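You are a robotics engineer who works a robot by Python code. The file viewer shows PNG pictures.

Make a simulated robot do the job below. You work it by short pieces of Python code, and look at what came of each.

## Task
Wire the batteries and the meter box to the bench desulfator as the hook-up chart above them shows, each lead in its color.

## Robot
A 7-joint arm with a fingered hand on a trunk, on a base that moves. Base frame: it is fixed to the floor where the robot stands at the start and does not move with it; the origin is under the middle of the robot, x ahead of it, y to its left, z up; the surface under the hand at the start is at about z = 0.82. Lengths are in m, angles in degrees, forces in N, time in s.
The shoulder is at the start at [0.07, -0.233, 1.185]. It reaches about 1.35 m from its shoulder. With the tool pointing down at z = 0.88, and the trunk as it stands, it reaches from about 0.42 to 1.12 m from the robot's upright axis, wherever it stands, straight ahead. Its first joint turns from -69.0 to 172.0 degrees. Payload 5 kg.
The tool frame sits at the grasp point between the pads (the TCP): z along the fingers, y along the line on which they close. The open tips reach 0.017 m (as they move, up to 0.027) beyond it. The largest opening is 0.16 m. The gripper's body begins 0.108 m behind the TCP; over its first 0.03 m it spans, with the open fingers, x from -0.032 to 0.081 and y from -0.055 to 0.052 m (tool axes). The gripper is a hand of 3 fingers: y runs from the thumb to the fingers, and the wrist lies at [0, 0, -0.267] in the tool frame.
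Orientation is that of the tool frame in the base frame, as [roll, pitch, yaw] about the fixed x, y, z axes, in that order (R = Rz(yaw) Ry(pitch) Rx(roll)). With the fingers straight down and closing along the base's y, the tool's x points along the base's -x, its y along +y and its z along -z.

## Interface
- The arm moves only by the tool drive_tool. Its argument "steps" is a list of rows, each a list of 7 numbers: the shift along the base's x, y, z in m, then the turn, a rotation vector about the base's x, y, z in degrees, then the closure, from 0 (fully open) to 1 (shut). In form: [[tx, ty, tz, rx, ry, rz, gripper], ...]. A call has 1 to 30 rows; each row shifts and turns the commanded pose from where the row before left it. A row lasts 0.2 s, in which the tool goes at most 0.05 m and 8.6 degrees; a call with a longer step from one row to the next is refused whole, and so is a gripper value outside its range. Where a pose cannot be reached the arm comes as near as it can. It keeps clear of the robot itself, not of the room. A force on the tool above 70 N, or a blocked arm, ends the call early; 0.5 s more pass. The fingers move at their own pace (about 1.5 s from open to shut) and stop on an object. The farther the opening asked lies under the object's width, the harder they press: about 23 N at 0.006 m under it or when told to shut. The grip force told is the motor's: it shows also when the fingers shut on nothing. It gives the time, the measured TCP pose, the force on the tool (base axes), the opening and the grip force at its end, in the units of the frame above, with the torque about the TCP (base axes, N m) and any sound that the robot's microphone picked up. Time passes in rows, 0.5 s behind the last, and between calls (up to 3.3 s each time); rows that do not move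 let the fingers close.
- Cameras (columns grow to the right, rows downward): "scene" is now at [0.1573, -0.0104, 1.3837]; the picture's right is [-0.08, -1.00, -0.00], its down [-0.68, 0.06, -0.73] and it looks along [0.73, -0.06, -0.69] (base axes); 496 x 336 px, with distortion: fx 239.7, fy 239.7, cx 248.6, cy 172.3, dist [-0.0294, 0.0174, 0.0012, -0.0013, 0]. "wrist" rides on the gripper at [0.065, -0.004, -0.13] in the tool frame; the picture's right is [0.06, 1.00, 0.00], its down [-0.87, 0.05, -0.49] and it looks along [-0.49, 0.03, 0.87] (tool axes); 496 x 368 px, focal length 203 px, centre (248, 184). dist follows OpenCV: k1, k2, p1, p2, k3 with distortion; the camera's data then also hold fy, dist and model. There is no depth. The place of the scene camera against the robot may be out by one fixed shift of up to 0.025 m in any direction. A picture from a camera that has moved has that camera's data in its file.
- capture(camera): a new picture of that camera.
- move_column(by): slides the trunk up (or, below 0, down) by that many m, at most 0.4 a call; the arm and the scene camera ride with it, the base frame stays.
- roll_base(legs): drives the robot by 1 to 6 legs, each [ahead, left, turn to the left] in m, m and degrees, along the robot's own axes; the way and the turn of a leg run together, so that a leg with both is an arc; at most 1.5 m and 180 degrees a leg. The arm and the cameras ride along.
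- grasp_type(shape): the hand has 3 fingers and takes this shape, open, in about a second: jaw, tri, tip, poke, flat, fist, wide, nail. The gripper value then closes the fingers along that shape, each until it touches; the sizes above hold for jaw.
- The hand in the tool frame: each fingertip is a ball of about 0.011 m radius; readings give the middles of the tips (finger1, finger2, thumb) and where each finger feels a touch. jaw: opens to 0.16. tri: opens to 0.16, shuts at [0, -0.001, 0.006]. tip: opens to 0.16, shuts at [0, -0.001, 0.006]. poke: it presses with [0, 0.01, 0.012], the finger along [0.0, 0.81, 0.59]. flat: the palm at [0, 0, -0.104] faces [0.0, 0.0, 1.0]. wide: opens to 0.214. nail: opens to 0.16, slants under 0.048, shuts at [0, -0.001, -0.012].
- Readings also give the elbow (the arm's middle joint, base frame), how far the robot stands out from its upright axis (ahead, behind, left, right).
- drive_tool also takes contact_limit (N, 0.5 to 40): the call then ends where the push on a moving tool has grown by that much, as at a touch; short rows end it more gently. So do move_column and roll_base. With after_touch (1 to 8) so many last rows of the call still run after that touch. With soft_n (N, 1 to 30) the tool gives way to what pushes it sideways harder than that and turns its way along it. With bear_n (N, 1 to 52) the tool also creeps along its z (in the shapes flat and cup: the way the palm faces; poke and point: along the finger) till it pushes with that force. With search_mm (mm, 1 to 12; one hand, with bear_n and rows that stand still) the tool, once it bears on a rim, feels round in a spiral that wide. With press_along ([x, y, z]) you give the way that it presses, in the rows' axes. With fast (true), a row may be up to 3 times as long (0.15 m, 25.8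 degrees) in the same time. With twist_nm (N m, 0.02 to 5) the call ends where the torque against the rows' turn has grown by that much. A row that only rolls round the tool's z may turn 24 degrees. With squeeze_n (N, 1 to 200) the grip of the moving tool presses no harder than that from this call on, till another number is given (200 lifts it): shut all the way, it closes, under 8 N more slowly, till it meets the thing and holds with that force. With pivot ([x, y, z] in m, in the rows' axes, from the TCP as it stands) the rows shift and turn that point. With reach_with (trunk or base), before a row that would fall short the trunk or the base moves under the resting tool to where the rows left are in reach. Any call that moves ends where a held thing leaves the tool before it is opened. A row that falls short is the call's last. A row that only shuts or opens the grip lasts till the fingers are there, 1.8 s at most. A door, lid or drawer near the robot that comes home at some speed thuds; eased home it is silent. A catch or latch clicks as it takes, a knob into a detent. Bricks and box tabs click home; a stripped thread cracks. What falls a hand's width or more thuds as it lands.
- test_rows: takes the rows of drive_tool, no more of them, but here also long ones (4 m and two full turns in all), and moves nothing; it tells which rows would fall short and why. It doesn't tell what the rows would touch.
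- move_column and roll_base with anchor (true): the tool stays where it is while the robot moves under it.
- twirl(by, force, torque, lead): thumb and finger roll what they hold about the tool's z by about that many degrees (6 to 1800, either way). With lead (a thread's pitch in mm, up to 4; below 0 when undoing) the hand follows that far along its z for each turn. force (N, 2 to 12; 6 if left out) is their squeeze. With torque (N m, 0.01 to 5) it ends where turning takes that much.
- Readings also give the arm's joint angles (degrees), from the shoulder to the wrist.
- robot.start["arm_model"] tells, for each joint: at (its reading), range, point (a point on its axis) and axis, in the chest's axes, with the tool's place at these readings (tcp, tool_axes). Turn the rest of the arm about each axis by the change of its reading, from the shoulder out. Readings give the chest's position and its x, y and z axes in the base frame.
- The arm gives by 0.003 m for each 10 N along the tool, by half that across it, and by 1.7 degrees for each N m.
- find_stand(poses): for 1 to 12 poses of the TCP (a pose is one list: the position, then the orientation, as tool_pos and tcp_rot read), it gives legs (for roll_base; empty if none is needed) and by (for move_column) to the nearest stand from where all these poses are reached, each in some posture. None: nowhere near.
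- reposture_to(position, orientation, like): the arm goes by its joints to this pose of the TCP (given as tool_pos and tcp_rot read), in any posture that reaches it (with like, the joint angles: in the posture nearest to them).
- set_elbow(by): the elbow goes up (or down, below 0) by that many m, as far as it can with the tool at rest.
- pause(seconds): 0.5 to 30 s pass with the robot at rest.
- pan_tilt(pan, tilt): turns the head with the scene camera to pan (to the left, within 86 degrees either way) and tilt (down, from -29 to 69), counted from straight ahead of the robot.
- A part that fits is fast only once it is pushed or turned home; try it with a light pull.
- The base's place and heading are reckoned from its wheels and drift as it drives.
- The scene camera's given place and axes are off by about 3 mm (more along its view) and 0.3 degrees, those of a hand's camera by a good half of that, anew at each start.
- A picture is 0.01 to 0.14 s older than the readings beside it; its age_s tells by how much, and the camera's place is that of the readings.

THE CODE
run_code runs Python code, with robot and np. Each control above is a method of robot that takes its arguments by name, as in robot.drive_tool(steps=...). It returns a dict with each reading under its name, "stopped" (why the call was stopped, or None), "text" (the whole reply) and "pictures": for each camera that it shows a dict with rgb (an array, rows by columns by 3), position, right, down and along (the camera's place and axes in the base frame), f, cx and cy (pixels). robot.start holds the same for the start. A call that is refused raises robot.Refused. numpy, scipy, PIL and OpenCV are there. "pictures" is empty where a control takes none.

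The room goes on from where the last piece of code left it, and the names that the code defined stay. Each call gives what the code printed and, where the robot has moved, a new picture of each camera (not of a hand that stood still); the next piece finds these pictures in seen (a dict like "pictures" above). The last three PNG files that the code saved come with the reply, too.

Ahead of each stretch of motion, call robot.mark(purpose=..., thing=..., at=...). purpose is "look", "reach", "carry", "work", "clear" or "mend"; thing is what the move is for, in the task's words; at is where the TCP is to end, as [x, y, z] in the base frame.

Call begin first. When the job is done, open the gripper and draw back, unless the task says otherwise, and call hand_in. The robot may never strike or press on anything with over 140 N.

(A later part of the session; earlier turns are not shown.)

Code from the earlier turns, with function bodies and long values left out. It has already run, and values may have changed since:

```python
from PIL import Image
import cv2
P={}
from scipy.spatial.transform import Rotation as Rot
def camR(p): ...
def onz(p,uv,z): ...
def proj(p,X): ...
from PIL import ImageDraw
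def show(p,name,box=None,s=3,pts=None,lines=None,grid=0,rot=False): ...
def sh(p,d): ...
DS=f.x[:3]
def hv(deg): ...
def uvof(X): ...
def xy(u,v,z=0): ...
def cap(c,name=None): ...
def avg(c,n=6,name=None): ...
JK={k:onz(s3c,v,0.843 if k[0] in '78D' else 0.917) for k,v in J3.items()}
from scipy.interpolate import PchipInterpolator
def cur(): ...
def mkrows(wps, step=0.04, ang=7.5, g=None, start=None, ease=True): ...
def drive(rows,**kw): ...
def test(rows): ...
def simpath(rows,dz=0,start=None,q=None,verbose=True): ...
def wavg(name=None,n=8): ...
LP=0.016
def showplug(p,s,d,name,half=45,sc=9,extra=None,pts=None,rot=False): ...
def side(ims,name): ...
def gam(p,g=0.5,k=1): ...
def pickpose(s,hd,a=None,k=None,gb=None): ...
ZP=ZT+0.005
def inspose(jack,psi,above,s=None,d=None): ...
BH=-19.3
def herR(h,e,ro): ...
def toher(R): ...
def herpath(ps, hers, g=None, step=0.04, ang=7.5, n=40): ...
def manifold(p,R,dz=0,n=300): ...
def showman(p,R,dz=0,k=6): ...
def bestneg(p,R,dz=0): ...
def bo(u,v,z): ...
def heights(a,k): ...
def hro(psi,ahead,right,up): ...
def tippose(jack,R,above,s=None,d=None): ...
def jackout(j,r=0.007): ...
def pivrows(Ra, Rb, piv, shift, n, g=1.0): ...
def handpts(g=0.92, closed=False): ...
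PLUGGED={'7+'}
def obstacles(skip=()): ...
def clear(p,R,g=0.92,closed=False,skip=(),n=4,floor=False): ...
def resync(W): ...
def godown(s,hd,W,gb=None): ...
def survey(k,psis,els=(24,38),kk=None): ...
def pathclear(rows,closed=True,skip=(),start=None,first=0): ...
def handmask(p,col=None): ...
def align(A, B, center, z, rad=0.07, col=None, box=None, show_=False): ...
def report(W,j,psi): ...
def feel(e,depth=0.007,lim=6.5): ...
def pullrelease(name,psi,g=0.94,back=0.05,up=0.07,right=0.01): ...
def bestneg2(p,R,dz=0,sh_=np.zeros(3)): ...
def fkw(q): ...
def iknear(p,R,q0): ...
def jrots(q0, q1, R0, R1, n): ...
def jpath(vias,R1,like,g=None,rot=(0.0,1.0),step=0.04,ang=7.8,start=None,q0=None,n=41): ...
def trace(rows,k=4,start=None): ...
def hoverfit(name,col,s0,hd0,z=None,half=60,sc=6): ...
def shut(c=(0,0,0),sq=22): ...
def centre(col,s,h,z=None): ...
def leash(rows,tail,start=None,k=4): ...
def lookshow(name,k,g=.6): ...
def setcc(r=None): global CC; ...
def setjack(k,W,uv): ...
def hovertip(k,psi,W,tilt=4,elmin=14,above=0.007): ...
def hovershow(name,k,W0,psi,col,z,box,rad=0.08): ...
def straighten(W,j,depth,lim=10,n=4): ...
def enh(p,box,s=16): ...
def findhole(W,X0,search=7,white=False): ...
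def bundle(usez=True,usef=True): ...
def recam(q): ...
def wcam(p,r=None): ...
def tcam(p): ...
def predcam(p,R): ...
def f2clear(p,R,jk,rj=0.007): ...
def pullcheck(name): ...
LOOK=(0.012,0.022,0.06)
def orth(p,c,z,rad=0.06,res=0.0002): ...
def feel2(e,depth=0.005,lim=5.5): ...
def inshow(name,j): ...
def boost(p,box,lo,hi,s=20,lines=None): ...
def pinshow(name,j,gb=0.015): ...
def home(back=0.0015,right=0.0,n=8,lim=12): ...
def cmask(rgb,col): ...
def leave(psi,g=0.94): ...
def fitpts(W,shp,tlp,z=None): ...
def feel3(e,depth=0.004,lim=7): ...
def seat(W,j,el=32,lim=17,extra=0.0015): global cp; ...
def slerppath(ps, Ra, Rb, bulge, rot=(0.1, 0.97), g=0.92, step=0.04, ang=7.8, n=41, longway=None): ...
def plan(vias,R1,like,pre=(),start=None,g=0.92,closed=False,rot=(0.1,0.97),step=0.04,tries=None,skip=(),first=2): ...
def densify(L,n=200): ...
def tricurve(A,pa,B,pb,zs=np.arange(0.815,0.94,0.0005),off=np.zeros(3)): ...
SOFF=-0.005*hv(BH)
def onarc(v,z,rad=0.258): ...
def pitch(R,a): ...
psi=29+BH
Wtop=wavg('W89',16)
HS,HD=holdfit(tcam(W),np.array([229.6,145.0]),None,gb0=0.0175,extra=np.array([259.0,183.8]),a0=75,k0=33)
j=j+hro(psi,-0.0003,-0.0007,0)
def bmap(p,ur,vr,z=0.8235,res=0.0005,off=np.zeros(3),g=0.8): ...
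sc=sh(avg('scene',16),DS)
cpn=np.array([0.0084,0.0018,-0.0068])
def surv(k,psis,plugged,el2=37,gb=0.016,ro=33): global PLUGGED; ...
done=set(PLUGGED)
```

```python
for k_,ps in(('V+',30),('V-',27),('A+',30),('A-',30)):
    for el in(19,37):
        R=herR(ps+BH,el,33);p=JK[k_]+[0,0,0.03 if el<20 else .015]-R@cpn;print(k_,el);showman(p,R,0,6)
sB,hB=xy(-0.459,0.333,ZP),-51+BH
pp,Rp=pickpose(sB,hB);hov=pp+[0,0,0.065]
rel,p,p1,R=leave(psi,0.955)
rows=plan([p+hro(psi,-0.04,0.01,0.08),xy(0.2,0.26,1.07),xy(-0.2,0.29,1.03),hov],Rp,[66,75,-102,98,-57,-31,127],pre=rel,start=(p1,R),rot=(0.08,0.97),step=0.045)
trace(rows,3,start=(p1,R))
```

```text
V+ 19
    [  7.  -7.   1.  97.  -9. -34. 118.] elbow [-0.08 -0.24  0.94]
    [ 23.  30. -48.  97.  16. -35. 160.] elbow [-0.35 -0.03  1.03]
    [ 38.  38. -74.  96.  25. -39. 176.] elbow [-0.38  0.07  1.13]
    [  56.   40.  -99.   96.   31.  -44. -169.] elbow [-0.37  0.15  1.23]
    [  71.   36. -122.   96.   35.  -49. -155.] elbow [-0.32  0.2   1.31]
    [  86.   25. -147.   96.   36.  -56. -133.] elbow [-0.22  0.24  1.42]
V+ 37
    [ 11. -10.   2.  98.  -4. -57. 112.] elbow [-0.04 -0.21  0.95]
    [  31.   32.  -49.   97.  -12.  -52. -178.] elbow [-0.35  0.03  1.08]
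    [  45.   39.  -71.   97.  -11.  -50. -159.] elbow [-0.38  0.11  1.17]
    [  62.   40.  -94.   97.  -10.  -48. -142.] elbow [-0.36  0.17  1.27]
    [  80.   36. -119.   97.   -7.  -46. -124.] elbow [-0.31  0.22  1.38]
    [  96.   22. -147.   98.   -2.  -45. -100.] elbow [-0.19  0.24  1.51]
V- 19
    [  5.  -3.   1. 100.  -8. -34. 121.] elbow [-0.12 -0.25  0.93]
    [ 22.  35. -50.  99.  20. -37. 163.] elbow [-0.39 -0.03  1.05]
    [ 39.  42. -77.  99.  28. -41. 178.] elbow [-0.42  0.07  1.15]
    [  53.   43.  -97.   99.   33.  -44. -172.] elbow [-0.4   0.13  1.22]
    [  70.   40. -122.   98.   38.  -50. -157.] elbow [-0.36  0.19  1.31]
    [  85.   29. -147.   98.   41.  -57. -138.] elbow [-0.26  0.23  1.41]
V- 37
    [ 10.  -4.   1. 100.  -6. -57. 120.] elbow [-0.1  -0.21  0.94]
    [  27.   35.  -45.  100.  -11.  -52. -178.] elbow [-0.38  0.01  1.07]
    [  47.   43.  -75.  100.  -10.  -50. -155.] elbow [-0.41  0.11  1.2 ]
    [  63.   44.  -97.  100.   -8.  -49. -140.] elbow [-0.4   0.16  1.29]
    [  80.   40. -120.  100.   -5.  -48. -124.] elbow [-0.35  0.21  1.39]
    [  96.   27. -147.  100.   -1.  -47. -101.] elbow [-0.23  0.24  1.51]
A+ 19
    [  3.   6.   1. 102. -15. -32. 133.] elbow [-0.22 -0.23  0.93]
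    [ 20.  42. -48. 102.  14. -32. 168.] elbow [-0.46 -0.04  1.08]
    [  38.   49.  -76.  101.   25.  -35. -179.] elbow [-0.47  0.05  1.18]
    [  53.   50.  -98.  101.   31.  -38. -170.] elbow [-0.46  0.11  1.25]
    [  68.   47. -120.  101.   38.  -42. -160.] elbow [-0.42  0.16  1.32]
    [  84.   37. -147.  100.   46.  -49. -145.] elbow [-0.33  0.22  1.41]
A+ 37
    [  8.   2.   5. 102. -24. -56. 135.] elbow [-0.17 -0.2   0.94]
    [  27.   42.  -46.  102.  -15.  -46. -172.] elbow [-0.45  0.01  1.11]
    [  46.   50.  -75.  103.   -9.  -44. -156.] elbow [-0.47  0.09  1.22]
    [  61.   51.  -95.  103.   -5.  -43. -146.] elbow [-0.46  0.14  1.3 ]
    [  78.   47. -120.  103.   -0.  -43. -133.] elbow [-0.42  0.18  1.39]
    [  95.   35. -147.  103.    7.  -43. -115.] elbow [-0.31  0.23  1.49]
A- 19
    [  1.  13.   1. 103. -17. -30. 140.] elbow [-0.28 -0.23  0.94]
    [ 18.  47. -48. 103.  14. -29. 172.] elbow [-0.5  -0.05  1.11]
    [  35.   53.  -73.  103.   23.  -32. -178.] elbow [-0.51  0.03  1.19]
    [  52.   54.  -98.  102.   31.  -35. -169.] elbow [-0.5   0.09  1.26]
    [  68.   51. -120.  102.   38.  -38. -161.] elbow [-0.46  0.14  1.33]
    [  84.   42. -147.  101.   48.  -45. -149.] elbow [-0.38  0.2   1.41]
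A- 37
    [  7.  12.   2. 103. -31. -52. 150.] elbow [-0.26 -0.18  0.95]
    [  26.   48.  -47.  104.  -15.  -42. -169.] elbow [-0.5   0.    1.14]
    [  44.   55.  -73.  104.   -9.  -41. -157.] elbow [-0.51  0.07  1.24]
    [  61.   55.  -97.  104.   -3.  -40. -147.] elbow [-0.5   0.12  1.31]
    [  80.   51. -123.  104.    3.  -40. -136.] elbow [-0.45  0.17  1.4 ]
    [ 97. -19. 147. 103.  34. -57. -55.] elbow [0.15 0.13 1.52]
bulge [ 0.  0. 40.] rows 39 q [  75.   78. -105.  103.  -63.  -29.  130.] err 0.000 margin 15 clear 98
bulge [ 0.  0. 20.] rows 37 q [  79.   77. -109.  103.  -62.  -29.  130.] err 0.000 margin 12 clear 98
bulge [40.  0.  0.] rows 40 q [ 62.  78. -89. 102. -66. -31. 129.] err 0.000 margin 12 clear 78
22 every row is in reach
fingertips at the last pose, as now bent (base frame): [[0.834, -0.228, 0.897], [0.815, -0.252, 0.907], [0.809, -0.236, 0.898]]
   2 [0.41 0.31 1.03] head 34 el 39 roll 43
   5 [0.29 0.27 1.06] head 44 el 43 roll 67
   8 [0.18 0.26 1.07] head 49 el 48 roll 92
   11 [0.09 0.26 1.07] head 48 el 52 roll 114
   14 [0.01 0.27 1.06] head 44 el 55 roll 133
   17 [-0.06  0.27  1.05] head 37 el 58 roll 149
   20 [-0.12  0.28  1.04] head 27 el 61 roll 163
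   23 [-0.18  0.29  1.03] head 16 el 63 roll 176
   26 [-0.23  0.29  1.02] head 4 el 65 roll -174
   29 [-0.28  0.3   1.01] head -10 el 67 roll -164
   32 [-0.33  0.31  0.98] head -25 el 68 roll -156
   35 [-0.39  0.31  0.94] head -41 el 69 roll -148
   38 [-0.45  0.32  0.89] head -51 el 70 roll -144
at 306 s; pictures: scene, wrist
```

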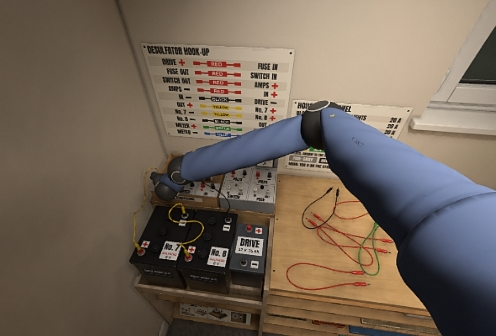

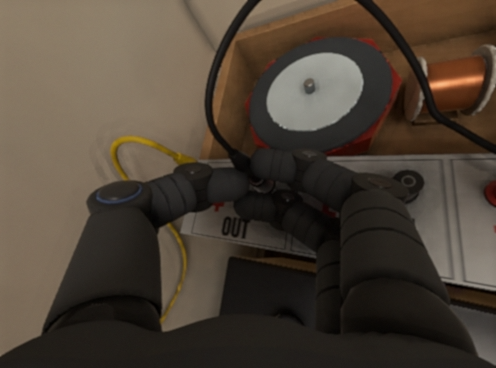

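```python
def go(rel,rows,leaving,thing,p1,at):
    robot.mark(purpose="clear", thing=leaving, at=list(map(float,p1)))
    r=drive(rel)
    robot.mark(purpose="reach", thing=thing, at=list(map(float,at)))
    return drive(rows)
r=go(rel,rows,"black plug in OUT −","first plug of the green lead",p1,pp)
W,s,h=hoverfit('W95','green',sB,hB)
sc=sh(avg('scene',8),DS);show(gam(sc,.6),'b.png',(130,140,290,290),7,grid=10)
```

```text
pos [1.1354, 0.6172, 0.9416] rot [-143.4, -41.4, -38.2] F [-0.5, -0.4, 0.6] M [0.03, -0.02, -0.01] open 0.0064 gf 0.0 q [75.3, 13.2, -107.6, 90.5, -30.8, -59.7, -104.6] STOP: None
    fingertips: [[0.0149, 0.0141, -0.0119], [-0.0142, 0.0139, -0.012], [0.0003, -0.0161, -0.0139]]
    joints allow a turn about the tool's z of: [240.0, -110.0]
pos [0.8545, -0.0675, 1.0042] rot [173.2, 21.9, 133.4] F [0.6, -0.7, -0.2] M [0.02, -0.05, 0.0] open 0.0114 gf 0.1 q [65.3, 77.1, -80.7, 123.0, -72.7, -34.7, 86.5] STOP: None
    fingertips: [[0.0152, 0.0169, -0.0121], [-0.015, 0.0171, -0.012], [-0.0002, -0.0188, -0.0127]]
    joints allow a turn about the tool's z of: [80.0, -250.0]
pos [0.8186, -0.2423, 0.8883] rot [167.9, 16.2, 72.2] F [0.2, 0.0, 0.0] M [-0.01, -0.03, -0.02] open 0.0114 gf 0.1 q [57.8, 78.1, -83.4, 103.4, -68.1, -32.2, 129.2] STOP: None
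    fingertips: [[0.0152, 0.0169, -0.0121], [-0.015, 0.0171, -0.012], [-0.0002, -0.0188, -0.0127]]
    joints allow a turn about the tool's z of: [40.0, -300.0]
fit [ 0.8257 -0.2448  0.8255] [-0.455  0.33   0.826] hd -67.3 (bench -48.0) e 0.076
noise 0.6910491602910667
at 317 s; pictures: scene, wrist, a.png, b.png
```

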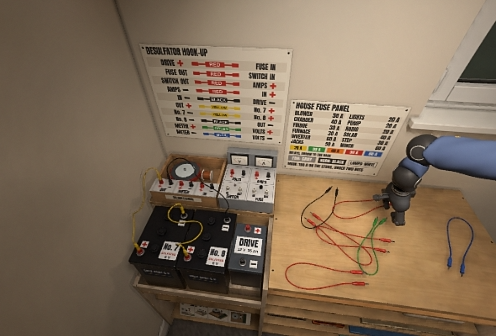

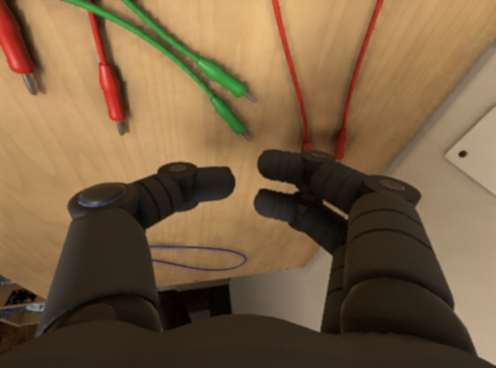

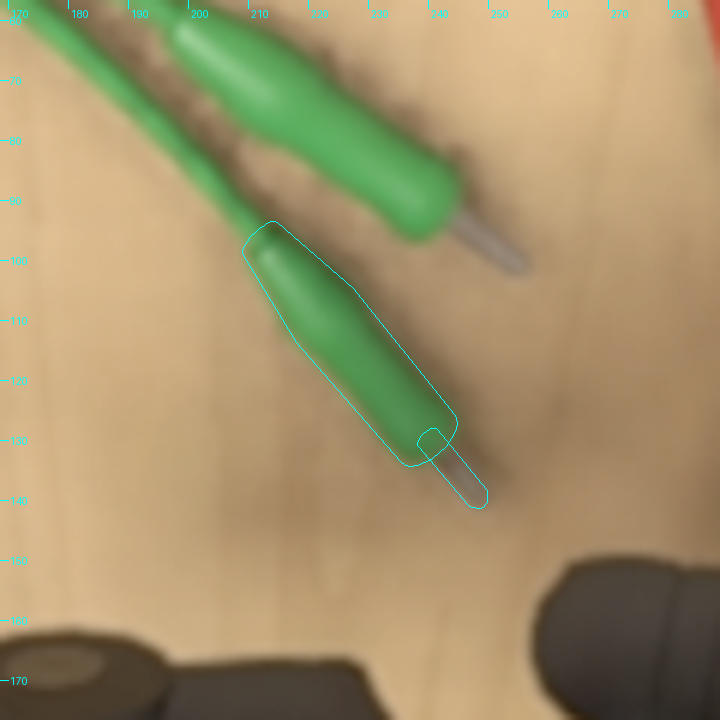

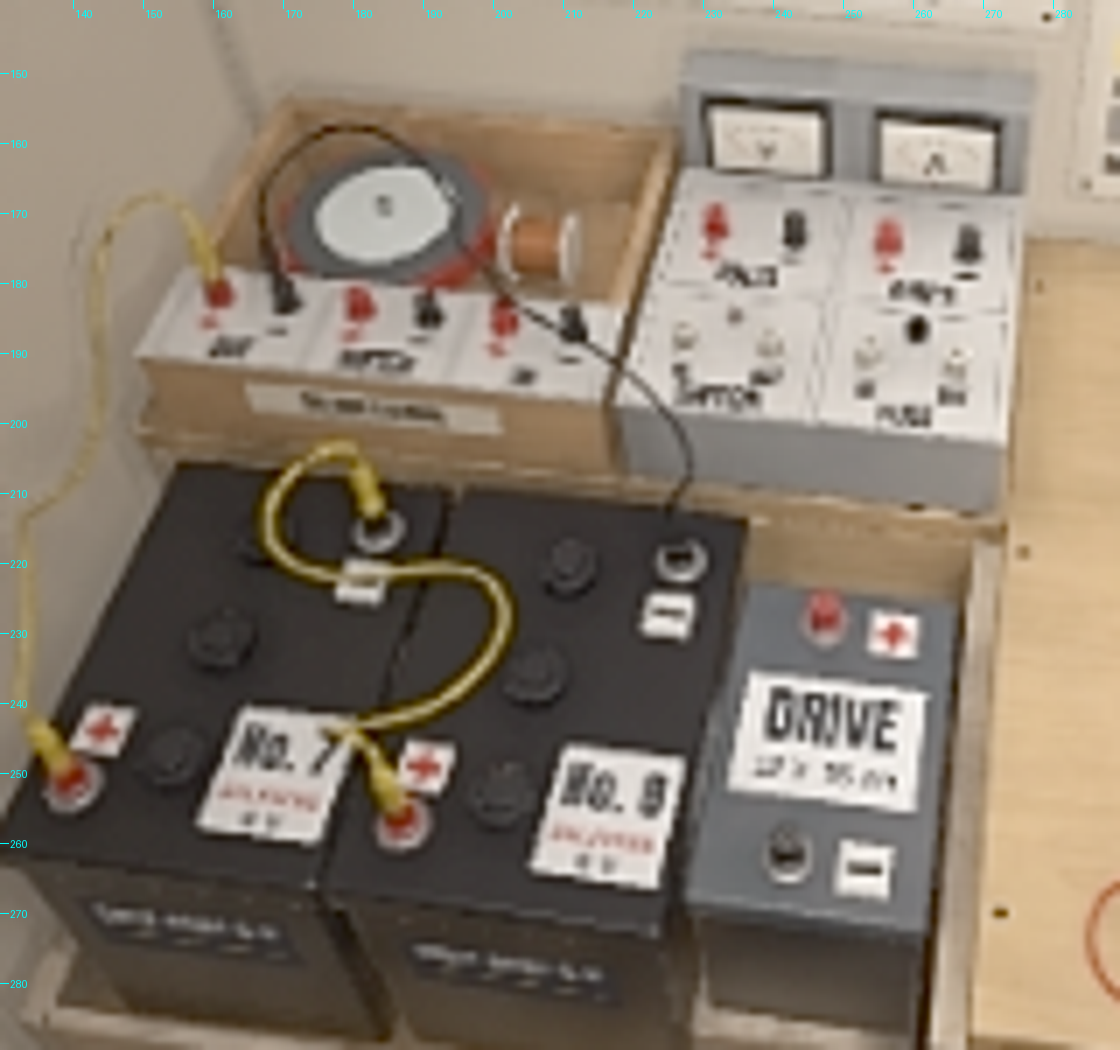

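```python
def rel2(X,s,h):return np.round([(X-s)@hv(h)*1e3,(X-s)@hv(h+90)*1e3],1)
for nm,uv in dict(tip=(256,101.5),sh=(242,91),tail=(196,59)).items():print(nm,rel2(onz(W,uv,ZP),s,h))
def landing(s,h,obst,gb=None,lat=0,g=0.92):
    pp,Rp=pickpose(s,h,gb=gb);pp=pp+lat*hv(h+90);pts,rad,nm=handpts(g);Wp=pp+pts@Rp.T;o=[]
    for a,b,r_ in obst:
        L=a+np.linspace(0,1,20)[:,None]*(b-a);d=np.linalg.norm(Wp[:,None]-L[None],axis=2)-rad[:,None]-r_;i=np.unravel_index(np.argmin(d),d.shape);o.append((round(d.min()*1e3,1),nm[i[0]]))
    return o
tw=[(onz(W,(256,101.5),ZP),onz(W,(242,91),ZP),0.002),(onz(W,(242,91),ZP),onz(W,(210,70),ZP),0.0055)]
for gb_ in(0.017,0.019):
    for lat in(0,-0.002,-0.004):print(gb_,lat,landing(s,h,tw,gb_,lat))
```

```text
tip [-13.5  26.8]
sh [-28.3  22.1]
tail [-67.1   8.5]
0.017 0 [(np.float64(-1.2), 'f1d'), (np.float64(1.9), 'f1d')]
0.017 -0.002 [(np.float64(0.2), 'f1d'), (np.float64(2.4), 'f1d')]
0.017 -0.004 [(np.float64(1.4), 'f1d'), (np.float64(3.0), 'f1d')]
0.019 0 [(np.float64(-1.6), 'f1d'), (np.float64(0.2), 'f1d')]
0.019 -0.002 [(np.float64(-0.3), 'f1d'), (np.float64(0.7), 'f1d')]
0.019 -0.004 [(np.float64(1.1), 'f1d'), (np.float64(1.5), 'f1d')]
at 317 s; pictures: none, as the robot has not moved
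```

```python
GB=0.018
r=godown(s-0.003*hv(h+90),h,W)
W,s2,h2,c=centre('green',s,h)
showplug(gam(W,.6),s2,hv(h2),'a.png',50,7)
```

```text
pos [0.8152, -0.2397, 0.8218] rot [167.8, 16.1, 74.9] F [0.1, -0.7, 0.9] M [0.01, 0.03, 0.01] open 0.0116 gf 0.0 q [54.3, 76.2, -87.0, 100.2, -58.6, -33.8, 123.2] STOP: stopped in row 13: the force on the tool changed by as much as was asked; the commanded pose now lies on the row's line, as far along as the tool got
    fingertips: [[0.0152, 0.0169, -0.0121], [-0.015, 0.0171, -0.012], [0.0002, -0.0185, -0.013]]
    touch: [-, -, [0.0067, -0.0205, -0.0008]]
    joints allow a turn about the tool's z of: [50.0, -300.0]
    stopped in row 13: the force on the tool changed by as much as was asked; the commanded pose now lies on the row's line, as far along as the tool got
    f1 z 0.8324 
    f2 z 0.8407 
    th z 0.8302 ('touch rel', array([ 0.0013,  0.0026, -0.0137]), 'z 0.8165')
off target [-0.0005  0.0006 -0.0014]
plug moved [0.2 1.6 0. ] 1.8 e 0.138 correction along -0.6 left 3.6 z -0.1
at 321 s; pictures: scene, wrist, a.png
```

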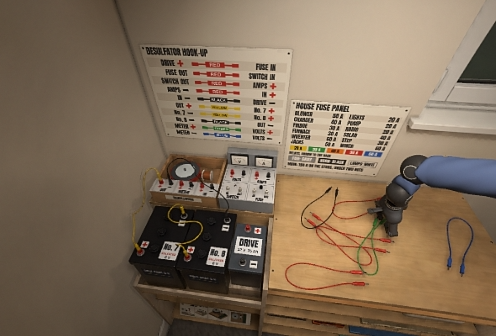

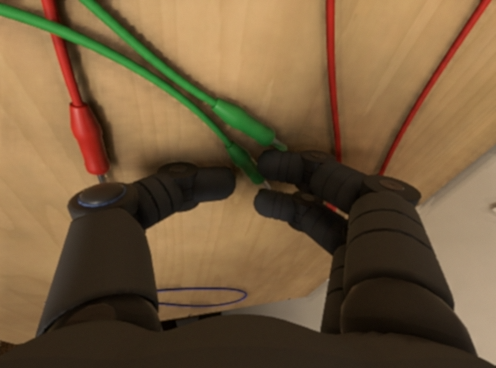

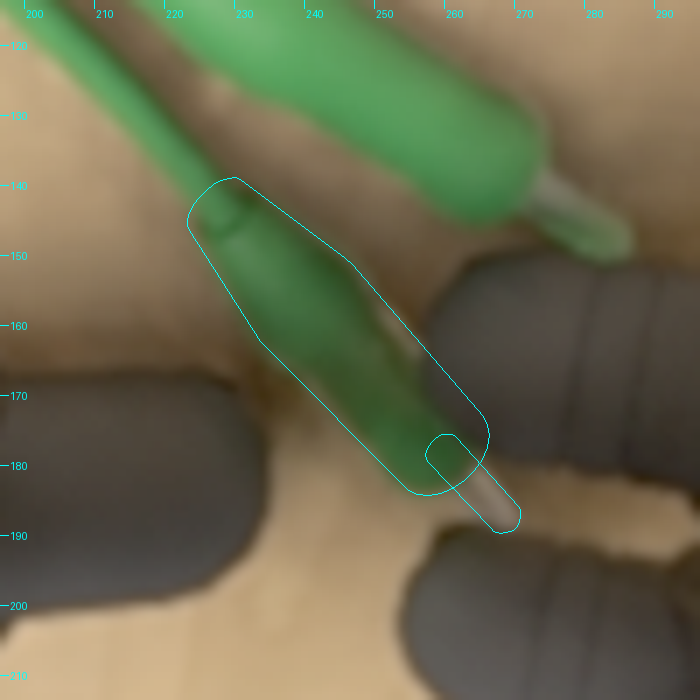

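```python
r=shut(0.0025*hv(h+90)-0.001*hv(h))
W=wavg('W96');side([show(gam(W,.5),None,(200,120,300,220),7,grid=10),show(gam(W,.7),None,(0,0,260,200),3.5)],'a.png')
k='V+';psi=30+BH
Ri=herR(psi,20,34);pj=tippose(JK[k],Ri,0.007);pl=pj+hro(psi,*LOOK);p,R=cur()
print(clear(pl,Ri,closed=True),np.round(uvof(pl+Ri@(HS+LP*HD)),3))
top=xy(-0.16,0.17,1.30)
rows=plan([p+[0,0,0.06],xy(-0.36,0.25,1.12),top,xy(-0.02,0.25,1.24),pl+bo(-0.07,-0.07,0.08),pl],Ri,[75,36,-122,96,35,-49,-150],g=1.0,closed=True,rot=(0.06,0.9),step=0.04)
trace(rows,3)
```

```text
pos [0.8187, -0.2372, 0.8226] rot [167.6, 15.8, 74.9] F [0.5, 0.8, 4.3] M [0.08, -0.01, -0.02] open 0.0 gf 22.0 q [54.2, 75.8, -86.9, 99.8, -58.4, -33.7, 123.1] STOP: None
    mean force: [0.46, 0.76, 2.99]
    fingertips: [[0.0149, 0.0137, -0.0136], [-0.0148, 0.0032, -0.0162], [-0.0003, -0.0107, -0.0142]]
    touch: [[0.0126, 0.0061, -0.0067], -, [0.0052, -0.0016, -0.0085]]
    joints allow a turn about the tool's z of: [50.0, -300.0]
    f1 z 0.8342 ('touch rel', array([-0.0069, -0.0028, -0.0074]), 'z 0.8267')
    f2 z 0.8425 
    th z 0.8338 ('touch rel', array([ 0.0109,  0.0015, -0.005 ]), 'z 0.8288')
GAP 0.0244
[('meters', (0.0175, 'f2m')), ('Bwall', (0.0556, 'f1d')), ('V-', (0.0603, 'f2p')), ('V+', (0.0654, 'f2m'))] [0.196 0.475 0.981]
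bulge [ 0.  0. 40.] rows 42 q [  71.   41. -111.  100.   23.  -48. -154.] err 0.013 margin 0 clear 18
bulge [ 0. 40.  0.] rows 42 q [  75.   40. -117.  100.   24.  -49. -149.] err 0.027 margin 0 clear 18
bulge [ 0. 20.  0.] rows 40 q [  75.   40. -117.  100.   24.  -49. -150.] err 0.063 margin 0 clear 18
21 would fall short: row 13 (row 13: joint 4 at its end (1 is at the shoulder); short by 0.01 m and 4.0 degrees; another posture of the arm reaches the last pose; with reach_with the robot looks for a place from which the rows are in reach)
fingertips at the last pose, as now bent (base frame): [[1.175, 0.308, 1.013], [1.161, 0.331, 0.996], [1.168, 0.334, 1.015]]
   2 [-0.45  0.32  0.91] head -38 el 70 roll -144
   5 [-0.43  0.3   0.99] head -18 el 69 roll -147
   8 [-0.4   0.27  1.05] head 0 el 67 roll -152
   11 [-0.37  0.25  1.11] head 16 el 64 roll -160
   14 [-0.33  0.24  1.16] head 30 el 61 roll -170
   17 [-0.28  0.22  1.22] head 42 el 57 roll 178
   20 [-0.23  0.2   1.27] head 50 el 53 roll 162
   23 [-0.18  0.18  1.3 ] head 56 el 47 roll 144
   26 [-0.12  0.17  1.29] head 58 el 42 roll 124
   29 [-0.05  0.23  1.26] head 56 el 36 roll 100
   32 [0.02 0.28 1.21] head 50 el 30 roll 75
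   35 [0.09 0.35 1.14] head 40 el 24 roll 51
   38 [0.15 0.42 1.07] head 30 el 20 roll 34
   41 [0.2  0.48 1.01] head 30 el 20 roll 34
at 323 s; pictures: scene, wrist, a.png
```

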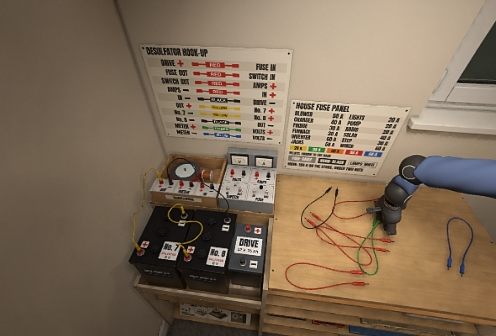

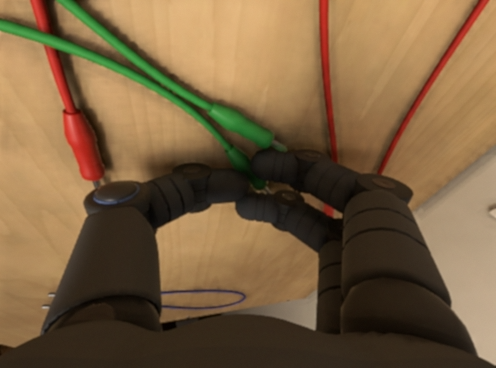

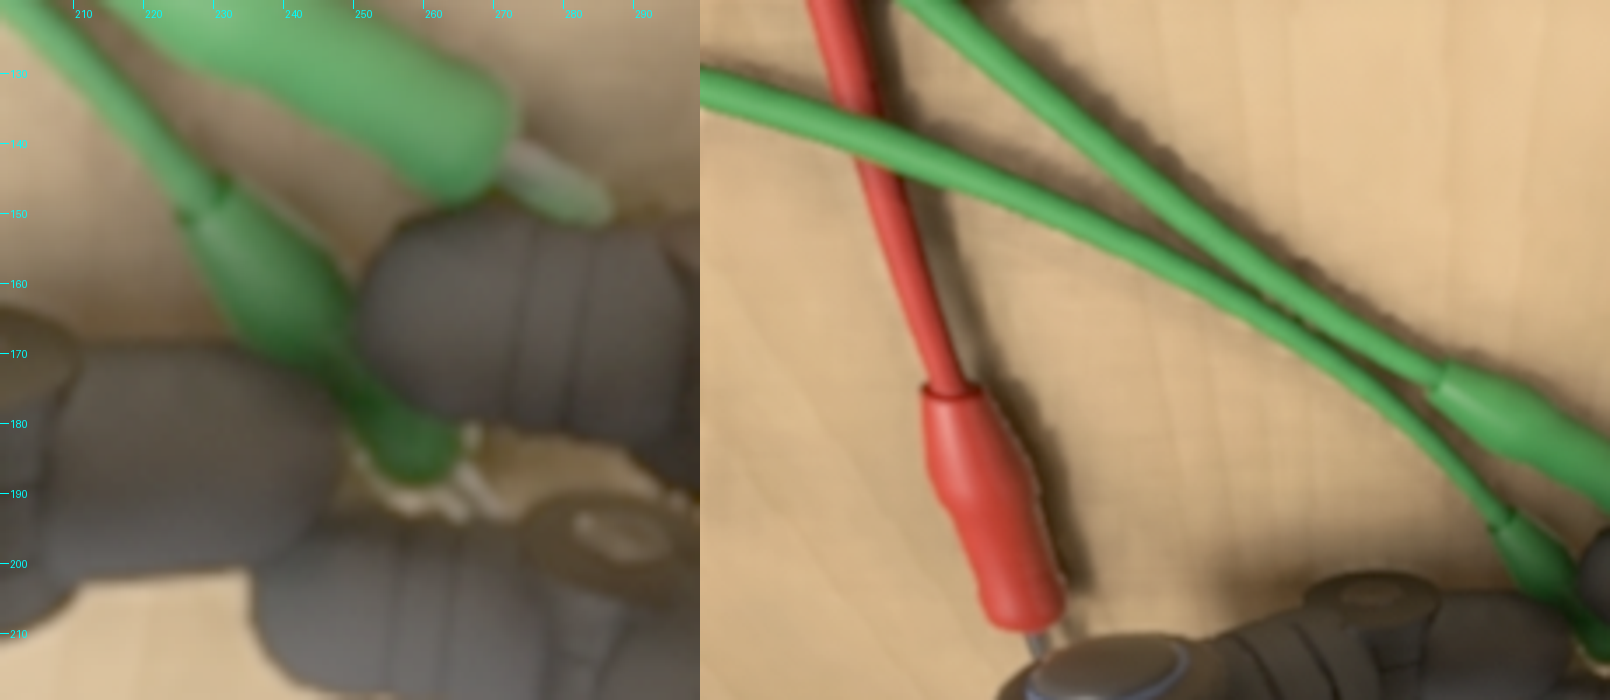

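```python
for off in[(0.012,0.022,0.06),(0.005,0.015,0.07),(0.0,0.02,0.075),(0.01,0.005,0.07),(0.005,0.01,0.08)]:
    pl=pj+hro(psi,*off);print(off,np.round(uvof(pl+Ri@(HS+LP*HD)),3),np.round(proj(predcam(pl,Ri),JK[k])),clear(pl,Ri,closed=True,n=1))
LOOKB=(0.005,0.015,0.072);pl=pj+hro(psi,*LOOKB)
top=xy(-0.13,0.19,1.24)
rows=plan([p+[0,0,0.06],xy(-0.35,0.26,1.10),top,xy(0.0,0.26,1.2),pl+bo(-0.07,-0.07,0.07),pl],Ri,[75,36,-122,96,35,-49,-150],g=1.0,closed=True,rot=(0.06,0.97),step=0.04)
trace(rows,3)
```

```text
(0.012, 0.022, 0.06) [0.196 0.475 0.981] [278. 247.] [('meters', (0.0175, 'f2m'))]
(0.005, 0.015, 0.07) [0.198 0.465 0.991] [286. 242.] [('meters', (0.0308, 'f2m'))]
(0.0, 0.02, 0.075) [0.192 0.463 0.996] [282. 241.] [('meters', (0.0351, 'f2m'))]
(0.01, 0.005, 0.07) [0.21  0.465 0.991] [296. 243.] [('meters', (0.0313, 'f2m'))]
(0.005, 0.01, 0.08) [0.203 0.463 1.001] [293. 243.] [('meters', (0.0388, 'f2m'))]
bulge [ 0.  0. 40.] rows 40 q [  68.   42. -106.  102.   22.  -49. -157.] err 0.000 margin 1 clear 32
bulge [ 0. 40.  0.] rows 40 q [  76.   40. -118.  102.   23.  -51. -149.] err 0.020 margin 0 clear 32
bulge [ 0. 20.  0.] rows 38 q [  76.   40. -117.  102.   23.  -51. -150.] err 0.021 margin 0 clear 32
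20 every row is in reach
fingertips at the last pose, as now bent (base frame): [[1.167, 0.313, 1.025], [1.153, 0.336, 1.008], [1.16, 0.34, 1.027]]
   2 [-0.45  0.32  0.91] head -38 el 70 roll -144
   5 [-0.42  0.3   0.98] head -18 el 69 roll -147
   8 [-0.39  0.28  1.05] head 0 el 67 roll -152
   11 [-0.35  0.26  1.1 ] head 16 el 64 roll -160
   14 [-0.31  0.25  1.14] head 30 el 61 roll -170
   17 [-0.25  0.23  1.19] head 41 el 57 roll 178
   20 [-0.19  0.21  1.22] head 50 el 52 roll 163
   23 [-0.13  0.19  1.24] head 56 el 47 roll 145
   26 [-0.07  0.2   1.23] head 58 el 42 roll 125
   29 [-0.    0.26  1.2 ] head 57 el 36 roll 102
   32 [0.06 0.32 1.16] head 50 el 30 roll 77
   35 [0.13 0.39 1.1 ] head 40 el 24 roll 53
   38 [0.2  0.46 1.03] head 30 el 20 roll 34
   39 [0.21 0.47 1.02] head 30 el 20 roll 34
at 323 s; pictures: scene, wrist
```

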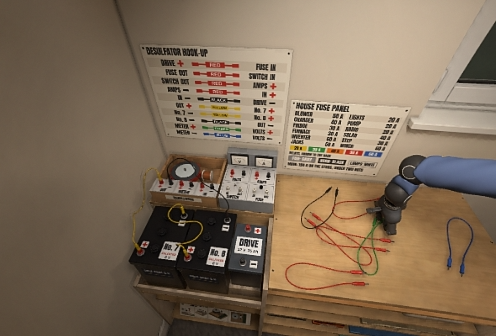

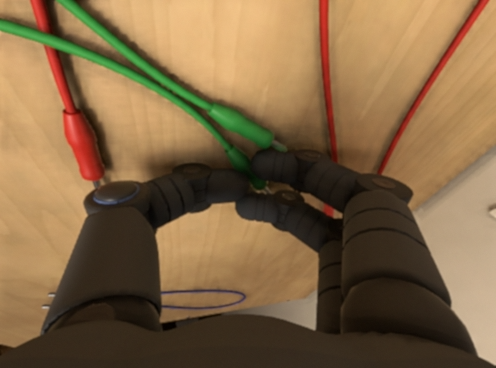

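```python
top=xy(-0.16,0.14,1.34)
for her_ in[(40,80,-20),(0,80,-60),(50,72,0)]:
    Rt=herR(her_[0]+BH,her_[1],her_[2]);print(her_);showman(top,Rt,0,5)
```

```text
(40, 80, -20)
    [ -38.  111.   63.  140.  -84.   20. -151.] elbow [-0.62  0.    1.66]
    [ 141.   69. -117.  140.  -84.   20. -151.] elbow [-0.62  0.    1.66]
    [ 164.  -10.  147.  140.   27.   22. -148.] elbow [-0.06 -0.17  2.01]
(0, 80, -60)
    [ -35.  118.   58.  141.  -84.   18. -147.] elbow [-0.59  0.01  1.71]
    [ 145.   62. -122.  141.  -84.   18. -147.] elbow [-0.59  0.01  1.71]
    [ 162.  -18.  147.  141.   27.   19. -146.] elbow [ 0.01 -0.19  1.99]
(50, 72, 0)
    [ -47.  103.   75.  142.  -84.   17. -143.] elbow [-0.66 -0.02  1.59]
    [ 134.   77. -105.  142.  -84.   17. -143.] elbow [-0.66 -0.02  1.59]
    [ 167.   -2.  147.  142.   25.   17. -142.] elbow [-0.14 -0.17  2.03]
at 323 s; pictures: none, as the robot has not moved
```

```python
p,R=cur();h0=toher(R);print(h0)
def chain(ps,Rs,g,step=0.04,ang=7.8,n=61):
    # smooth path through positions with a dense list of orientations attached to the same knots
    ps=np.array(ps,float);Rr=Rot.from_matrix(Rs)
    d=[max(np.linalg.norm(ps[i+1]-ps[i])/step,np.degrees((Rr[i+1]*Rr[i].inv()).magnitude())/ang,1e-3) for i in range(len(ps)-1)]
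    t=np.r_[0,np.cumsum(d)];tt=np.linspace(0,t[-1],n);pp=PchipInterpolator(t,ps)(tt)
    from scipy.spatial.transform import RotationSpline
    RR=RotationSpline(t,Rr)(tt).as_matrix()
    return mkrows([(pp[i],RR[i],g) for i in range(1,n)],step,ang,start=(ps[0],Rs[0]))
Y=lambda hd,el=70:herR(hd+BH,el,-144)
for zt in(1.30,1.34):
    top=xy(-0.15,0.12,zt)
    rows1=chain([p,p+[0,0,0.05],xy(-0.40,0.27,1.02),xy(-0.30,0.19,1.19),top],[R,Y(-40),Y(25),Y(100),Y(175,65)],1.0)
    q,w=simpath(rows1,verbose=False);print(zt,len(rows1),np.round(q),w);test(rows1)
    rows2=chain([top,xy(-0.05,0.2,zt-0.08),xy(0.06,0.31,1.15),pl+bo(-0.04,-0.045,0.035),pl],[Y(175,65),Y(235,76),herR(50+BH,68,5),herR(33+BH,32,28),Ri],1.0)
    q2,w=simpath(rows2,start=(top,Y(175,65)),q=q,verbose=False);print('   ',len(rows2),np.round(q2),w,pathclear(rows2,start=(top,Y(175,65))));test(rows1+rows2)
```

```text
[ -66.1794   70.0132 -142.8066]
1.3 30 [ 138.   57. -133.  124.  -79.   44.  -61.] (np.float64(0.09417167982588168), np.float64(0.0))
30 every row is in reach
fingertips at the last pose, as now bent (base frame): [[0.728, 0.091, 1.309], [0.724, 0.12, 1.319], [0.741, 0.115, 1.31]]
    24 [  74.   41. -115.  102.   23.  -50. -151.] (np.float64(7.194900102757027e-16), np.float64(5.228212450435393)) (23, ('meters', (0.0319, 'f2m')))
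27 would fall short: row 26, 27 (row 26: joint 1, 2 at its end (1 is at the shoulder); short by 0.055 m and 14.0 degrees; another posture of the arm reaches the last pose; with reach_with the robot looks for a place from which the rows are in reach)
fingertips at the last pose, as now bent (base frame): [[1.167, 0.313, 1.025], [1.153, 0.336, 1.008], [1.16, 0.34, 1.026]]
1.34 30 [ 143.   55. -135.  123.  -81.   49.  -63.] (np.float64(0.10146076529757145), np.float64(0.0))
30 every row is in reach
fingertips at the last pose, as now bent (base frame): [[0.728, 0.091, 1.348], [0.724, 0.12, 1.359], [0.741, 0.115, 1.35]]
    24 [  74.   41. -115.  102.   23.  -50. -151.] (np.float64(6.454071107156222e-16), np.float64(3.93122854972718)) (23, ('meters', (0.0319, 'f2m')))
27 would fall short: row 26, 27 (row 26: joint 1, 2 at its end (1 is at the shoulder); short by 0.055 m and 14.0 degrees; another posture of the arm reaches the last pose; with reach_with the robot looks for a place from which the rows are in reach)
fingertips at the last pose, as now bent (base frame): [[1.167, 0.313, 1.025], [1.153, 0.336, 1.008], [1.16, 0.34, 1.026]]
at 323 s; pictures: scene, wrist
```

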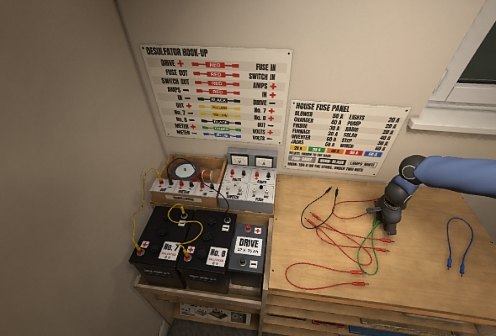

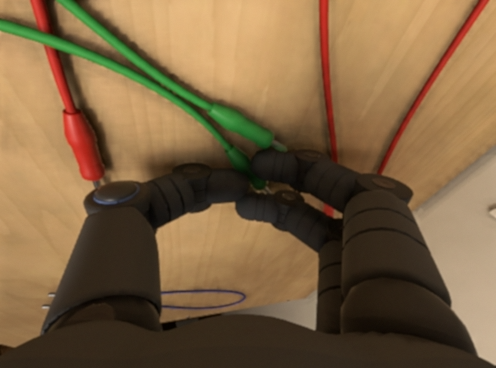

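```python
for hd_,el_ in[(60,20),(80,20),(80,35),(100,30)]:
    Rt=herR(hd_+BH,el_,34);print(hd_,el_);showman(xy(-0.08,0.19,1.27),Rt,0,6)
print('look');showman(pl,Ri,0,8)
```

```text
60 20
    [ -66.   78.   53.  143.  -15.   -6. -158.] elbow [-0.74 -0.2   1.43]
    [ -23.   60.   30.  143.  -44.   -6. -158.] elbow [-0.68 -0.22  1.23]
    [  25.  102.  -52.  143.    6.   -6. -158.] elbow [-0.72 -0.15  1.57]
    [  61.   99.  -82.  143.   -3.   -6. -158.] elbow [-0.73 -0.17  1.51]
    [ 105.  101. -120.  143.  -13.   -6. -158.] elbow [-0.74 -0.19  1.45]
    [ 145.   41.  147.  143.   62.   -6. -158.] elbow [-0.46  0.05  1.81]
80 20
    [ -66.   82.   56.  133.  -20.   20. -165.] elbow [-0.73 -0.16  1.45]
    [ -24.  127.  -26.  133.   39.   18. -157.] elbow [-0.57 -0.01  1.77]
    [  18.  100.  -41.  133.   -2.   20. -162.] elbow [-0.71 -0.13  1.57]
    [  63.   96.  -79.  133.  -12.   20. -163.] elbow [-0.73 -0.15  1.5 ]
    [ 112.   98. -123.  133.  -20.   20. -164.] elbow [-0.73 -0.16  1.45]
    [ 143.  103. -147.  133.  -30.   19. -166.] elbow [-0.72 -0.17  1.38]
80 35
    [ -66.   87.   66.  134.  -38.   15. -158.] elbow [-0.72 -0.12  1.47]
    [ -21.  139.  -25.  134.   30.   15. -150.] elbow [-0.49 -0.02  1.86]
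    [  24.   96.  -29.  134.  -30.   15. -157.] elbow [-0.71 -0.12  1.53]
    [  65.   93.  -67.  134.  -35.   15. -158.] elbow [-0.72 -0.12  1.49]
    [ 113.   93. -113.  134.  -38.   15. -158.] elbow [-0.72 -0.12  1.47]
    [ 149.   95. -147.  134.  -42.   14. -158.] elbow [-0.71 -0.12  1.45]
100 30
    [ -66.   92.   62.  124.  -36.   36. -173.] elbow [-0.7  -0.08  1.49]
    [ -24.  130.  -16.  125.   25.   37. -159.] elbow [-0.54 -0.01  1.79]
    [  17.   82.  -13.  124.  -49.   34. -176.] elbow [-0.69 -0.08  1.41]
    [  62.   88.  -64.  124.  -39.   36. -174.] elbow [-0.7  -0.08  1.47]
    [ 100.   88. -104.  124.  -37.   36. -174.] elbow [-0.7  -0.08  1.49]
    [ 141.   86. -147.  124.  -33.   36. -173.] elbow [-0.7  -0.08  1.51]
look
    [ 10.  -7.   1. 102. -10. -43. 121.] elbow [-0.08 -0.21  0.94]
    [ 23.  29. -40. 102.   7. -43. 161.] elbow [-0.35 -0.03  1.03]
    [ 34.  38. -59. 102.  13. -44. 174.] elbow [-0.39  0.05  1.11]
    [  48.   42.  -78.  102.   17.  -46. -174.] elbow [-0.41  0.11  1.19]
    [  60.   43.  -94.  102.   20.  -48. -164.] elbow [-0.4   0.15  1.26]
    [  71.   42. -110.  102.   22.  -50. -154.] elbow [-0.38  0.19  1.33]
    [  83.   37. -128.  102.   25.  -52. -142.] elbow [-0.33  0.22  1.41]
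    [  95.   27. -147.  102.   25.  -56. -124.] elbow [-0.25  0.24  1.5 ]
at 323 s; pictures: none, as the robot has not moved
```

```python
ps=[p,p+[0,0,0.05],xy(-0.38,0.28,0.98),xy(-0.23,0.21,1.06),xy(-0.05,0.17,1.11),xy(0.10,0.155,1.13),xy(0.21,0.19,1.135),pl+bo(0.0,-0.09,0.05),pl]
Rs=[R,Y(-40),Y(25),Y(100),Y(175),Y(240,78),herR(50+BH,68,5),herR(33+BH,32,28),Ri]
rows=chain(ps,Rs,1.0,n=91);print(len(rows),pathclear(rows));q,w=simpath(rows,verbose=False);print(np.round(q),w);test(rows)
trace(rows,4);leash(rows,xy(-0.39,0.27))
for u,v,hd in[(-0.10,0.2,-100),(-0.09,0.2,-130),(-0.08,0.22,-135),(-0.13,0.18,-100)]:
    a,b=pickpose(xy(u,v,ZP),hd+BH);print(u,v,hd,clear(a,b,n=2))
```

```text
54 (53, ('meters', (0.0319, 'f2m')))
[  76.   40. -117.  102.   23.  -51. -150.] (np.float64(7.510881985371927e-16), np.float64(7.855468265024143))
27 every row is in reach
fingertips at the last pose, as now bent (base frame): [[1.167, 0.313, 1.025], [1.153, 0.336, 1.008], [1.16, 0.34, 1.026]]
   3 [-0.44  0.32  0.92] head -24 el 70 roll -145
   7 [-0.4   0.29  0.96] head 7 el 70 roll -145
   11 [-0.36  0.27  1.  ] head 39 el 70 roll -144
   15 [-0.3   0.24  1.03] head 70 el 70 roll -143
   19 [-0.23  0.21  1.06] head 99 el 70 roll -144
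   23 [-0.16  0.19  1.08] head 128 el 71 roll -146
   27 [-0.08  0.18  1.1 ] head 160 el 71 roll -145
   31 [-0.01  0.16  1.12] head 192 el 69 roll -143
   35 [0.05 0.16 1.13] head -139 el 70 roll -145
   39 [0.13 0.16 1.13] head -98 el 84 roll -130
   43 [0.21 0.19 1.13] head 50 el 68 roll 5
   47 [0.21 0.29 1.11] head 42 el 45 roll 17
   51 [0.21 0.42 1.05] head 31 el 27 roll 31
   53 [0.21 0.47 1.02] head 30 el 20 roll 34
free plug path [[-0.37, 0.26], [-0.29, 0.24], [-0.22, 0.22], [-0.13, 0.21], [-0.1, 0.21]] [[-0.09, 0.21]]
-0.1 0.2 -100 [('boxes', (0.0353, 'cam')), ('FUO', (0.0817, 'cam'))]
-0.09 0.2 -130 [('boxes', (0.0308, 'cam')), ('FUO', (0.0665, 'cam'))]
-0.08 0.22 -135 [('boxes', (0.0291, 'cam')), ('FUO', (0.0543, 'cam'))]
-0.13 0.18 -100 [('boxes', (0.0605, 'cam')), ('FUO', (0.1127, 'cam'))]
at 323 s; pictures: scene, wrist
```

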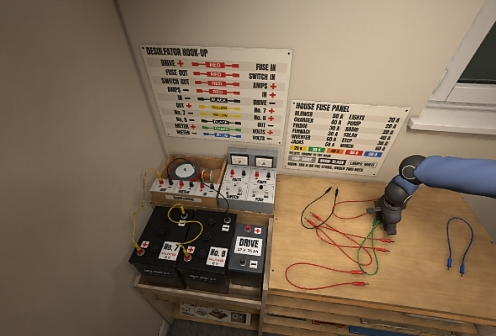

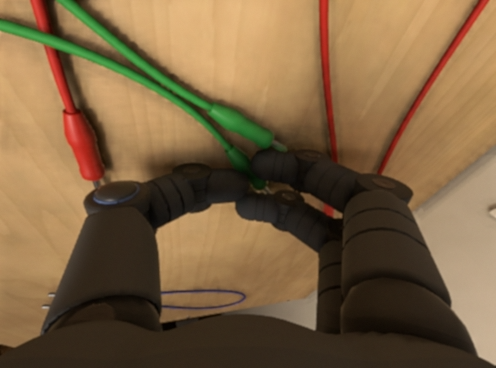

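```python
def scene(name='b.png',box=(215,150,445,300),s=6,n=4):
    global sc
    for i in range(4):cap('scene')
    sc=sh(avg('scene',n),DS);show(gam(sc,.75),name,box,s,grid=10);return sc
robot.mark(purpose="carry", thing="green lead's plug to VOLTS +", at=list(map(float,pj)))
r=drive(rows[:28]);scene()
```

```text
pos [0.8014, 0.1599, 1.1031] rot [168.9, 16.1, -76.3] F [0.3, 0.0, -0.2] M [0.0, 0.01, -0.02] open 0.0 gf 21.9 q [92.5, 60.2, -97.5, 119.1, -81.5, 17.4, -46.1] STOP: None
    fingertips: [[0.0149, 0.0127, -0.0111], [-0.0152, 0.0028, -0.0147], [0.0001, -0.0086, -0.0132]]
    touch: [[0.011, 0.0067, -0.0066], -, [0.0043, -0.0019, -0.0075]]
    joints allow a turn about the tool's z of: [220.0, -120.0]
noise 0.7001038971031367
at 330 s; pictures: scene, wrist, b.png
```

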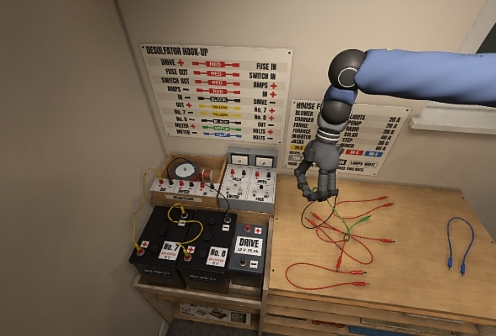

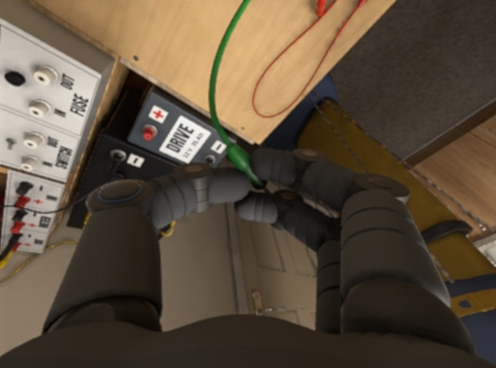

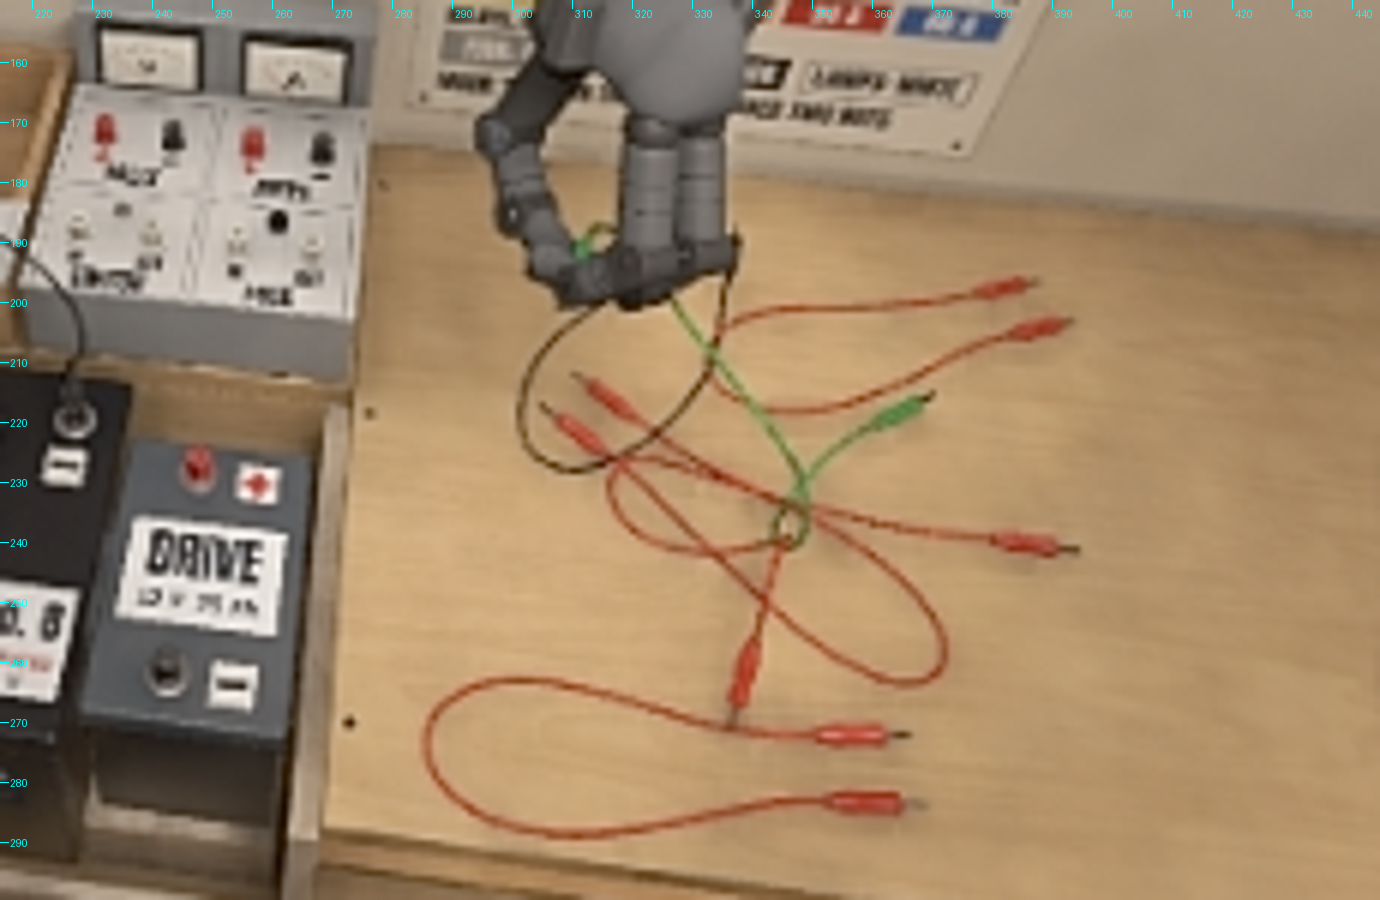

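```python
scene('a.png',(315,205,385,280),14,24)
p,R=cur();print(np.round(uvof(p),3))
for v in[xy(-0.08,0.2,1.24),xy(-0.14,0.24,1.26),xy(-0.03,0.19,1.22)]:
    rr=mkrows([(v,R,1.0)],step=0.015);print(simpath(rr,verbose=False));test(rr)
```

```text
noise 0.7405598947601626
[-0.081  0.174  1.103]
(array([ 126.1406,   54.2503, -126.2661,  117.345 ,  -71.9539,   34.412 ,  -45.1367]), (np.float64(5.801330936163758e-16), np.float64(8.162274108873135)))
11 every row is in reach
fingertips at the last pose, as now bent (base frame): [[0.822, 0.13, 1.247], [0.824, 0.159, 1.258], [0.839, 0.149, 1.249]]
(array([ 130.6781,   56.353 , -131.2832,  111.6645,  -76.662 ,   36.9357,  -55.6966]), (np.float64(6.114631890726879e-16), np.float64(7.3379760023354805)))
14 every row is in reach
fingertips at the last pose, as now bent (base frame): [[0.84, 0.06, 1.268], [0.842, 0.09, 1.278], [0.856, 0.08, 1.27]]
(array([ 121.8647,   50.4238, -123.3978,  117.8243,  -68.3441,   32.4813,  -39.459 ]), (np.float64(6.124379690194516e-16), np.float64(8.297394617176238)))
10 every row is in reach
fingertips at the last pose, as now bent (base frame): [[0.829, 0.18, 1.227], [0.832, 0.21, 1.238], [0.846, 0.2, 1.229]]
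at 330 s; pictures: scene, wrist, a.png
```

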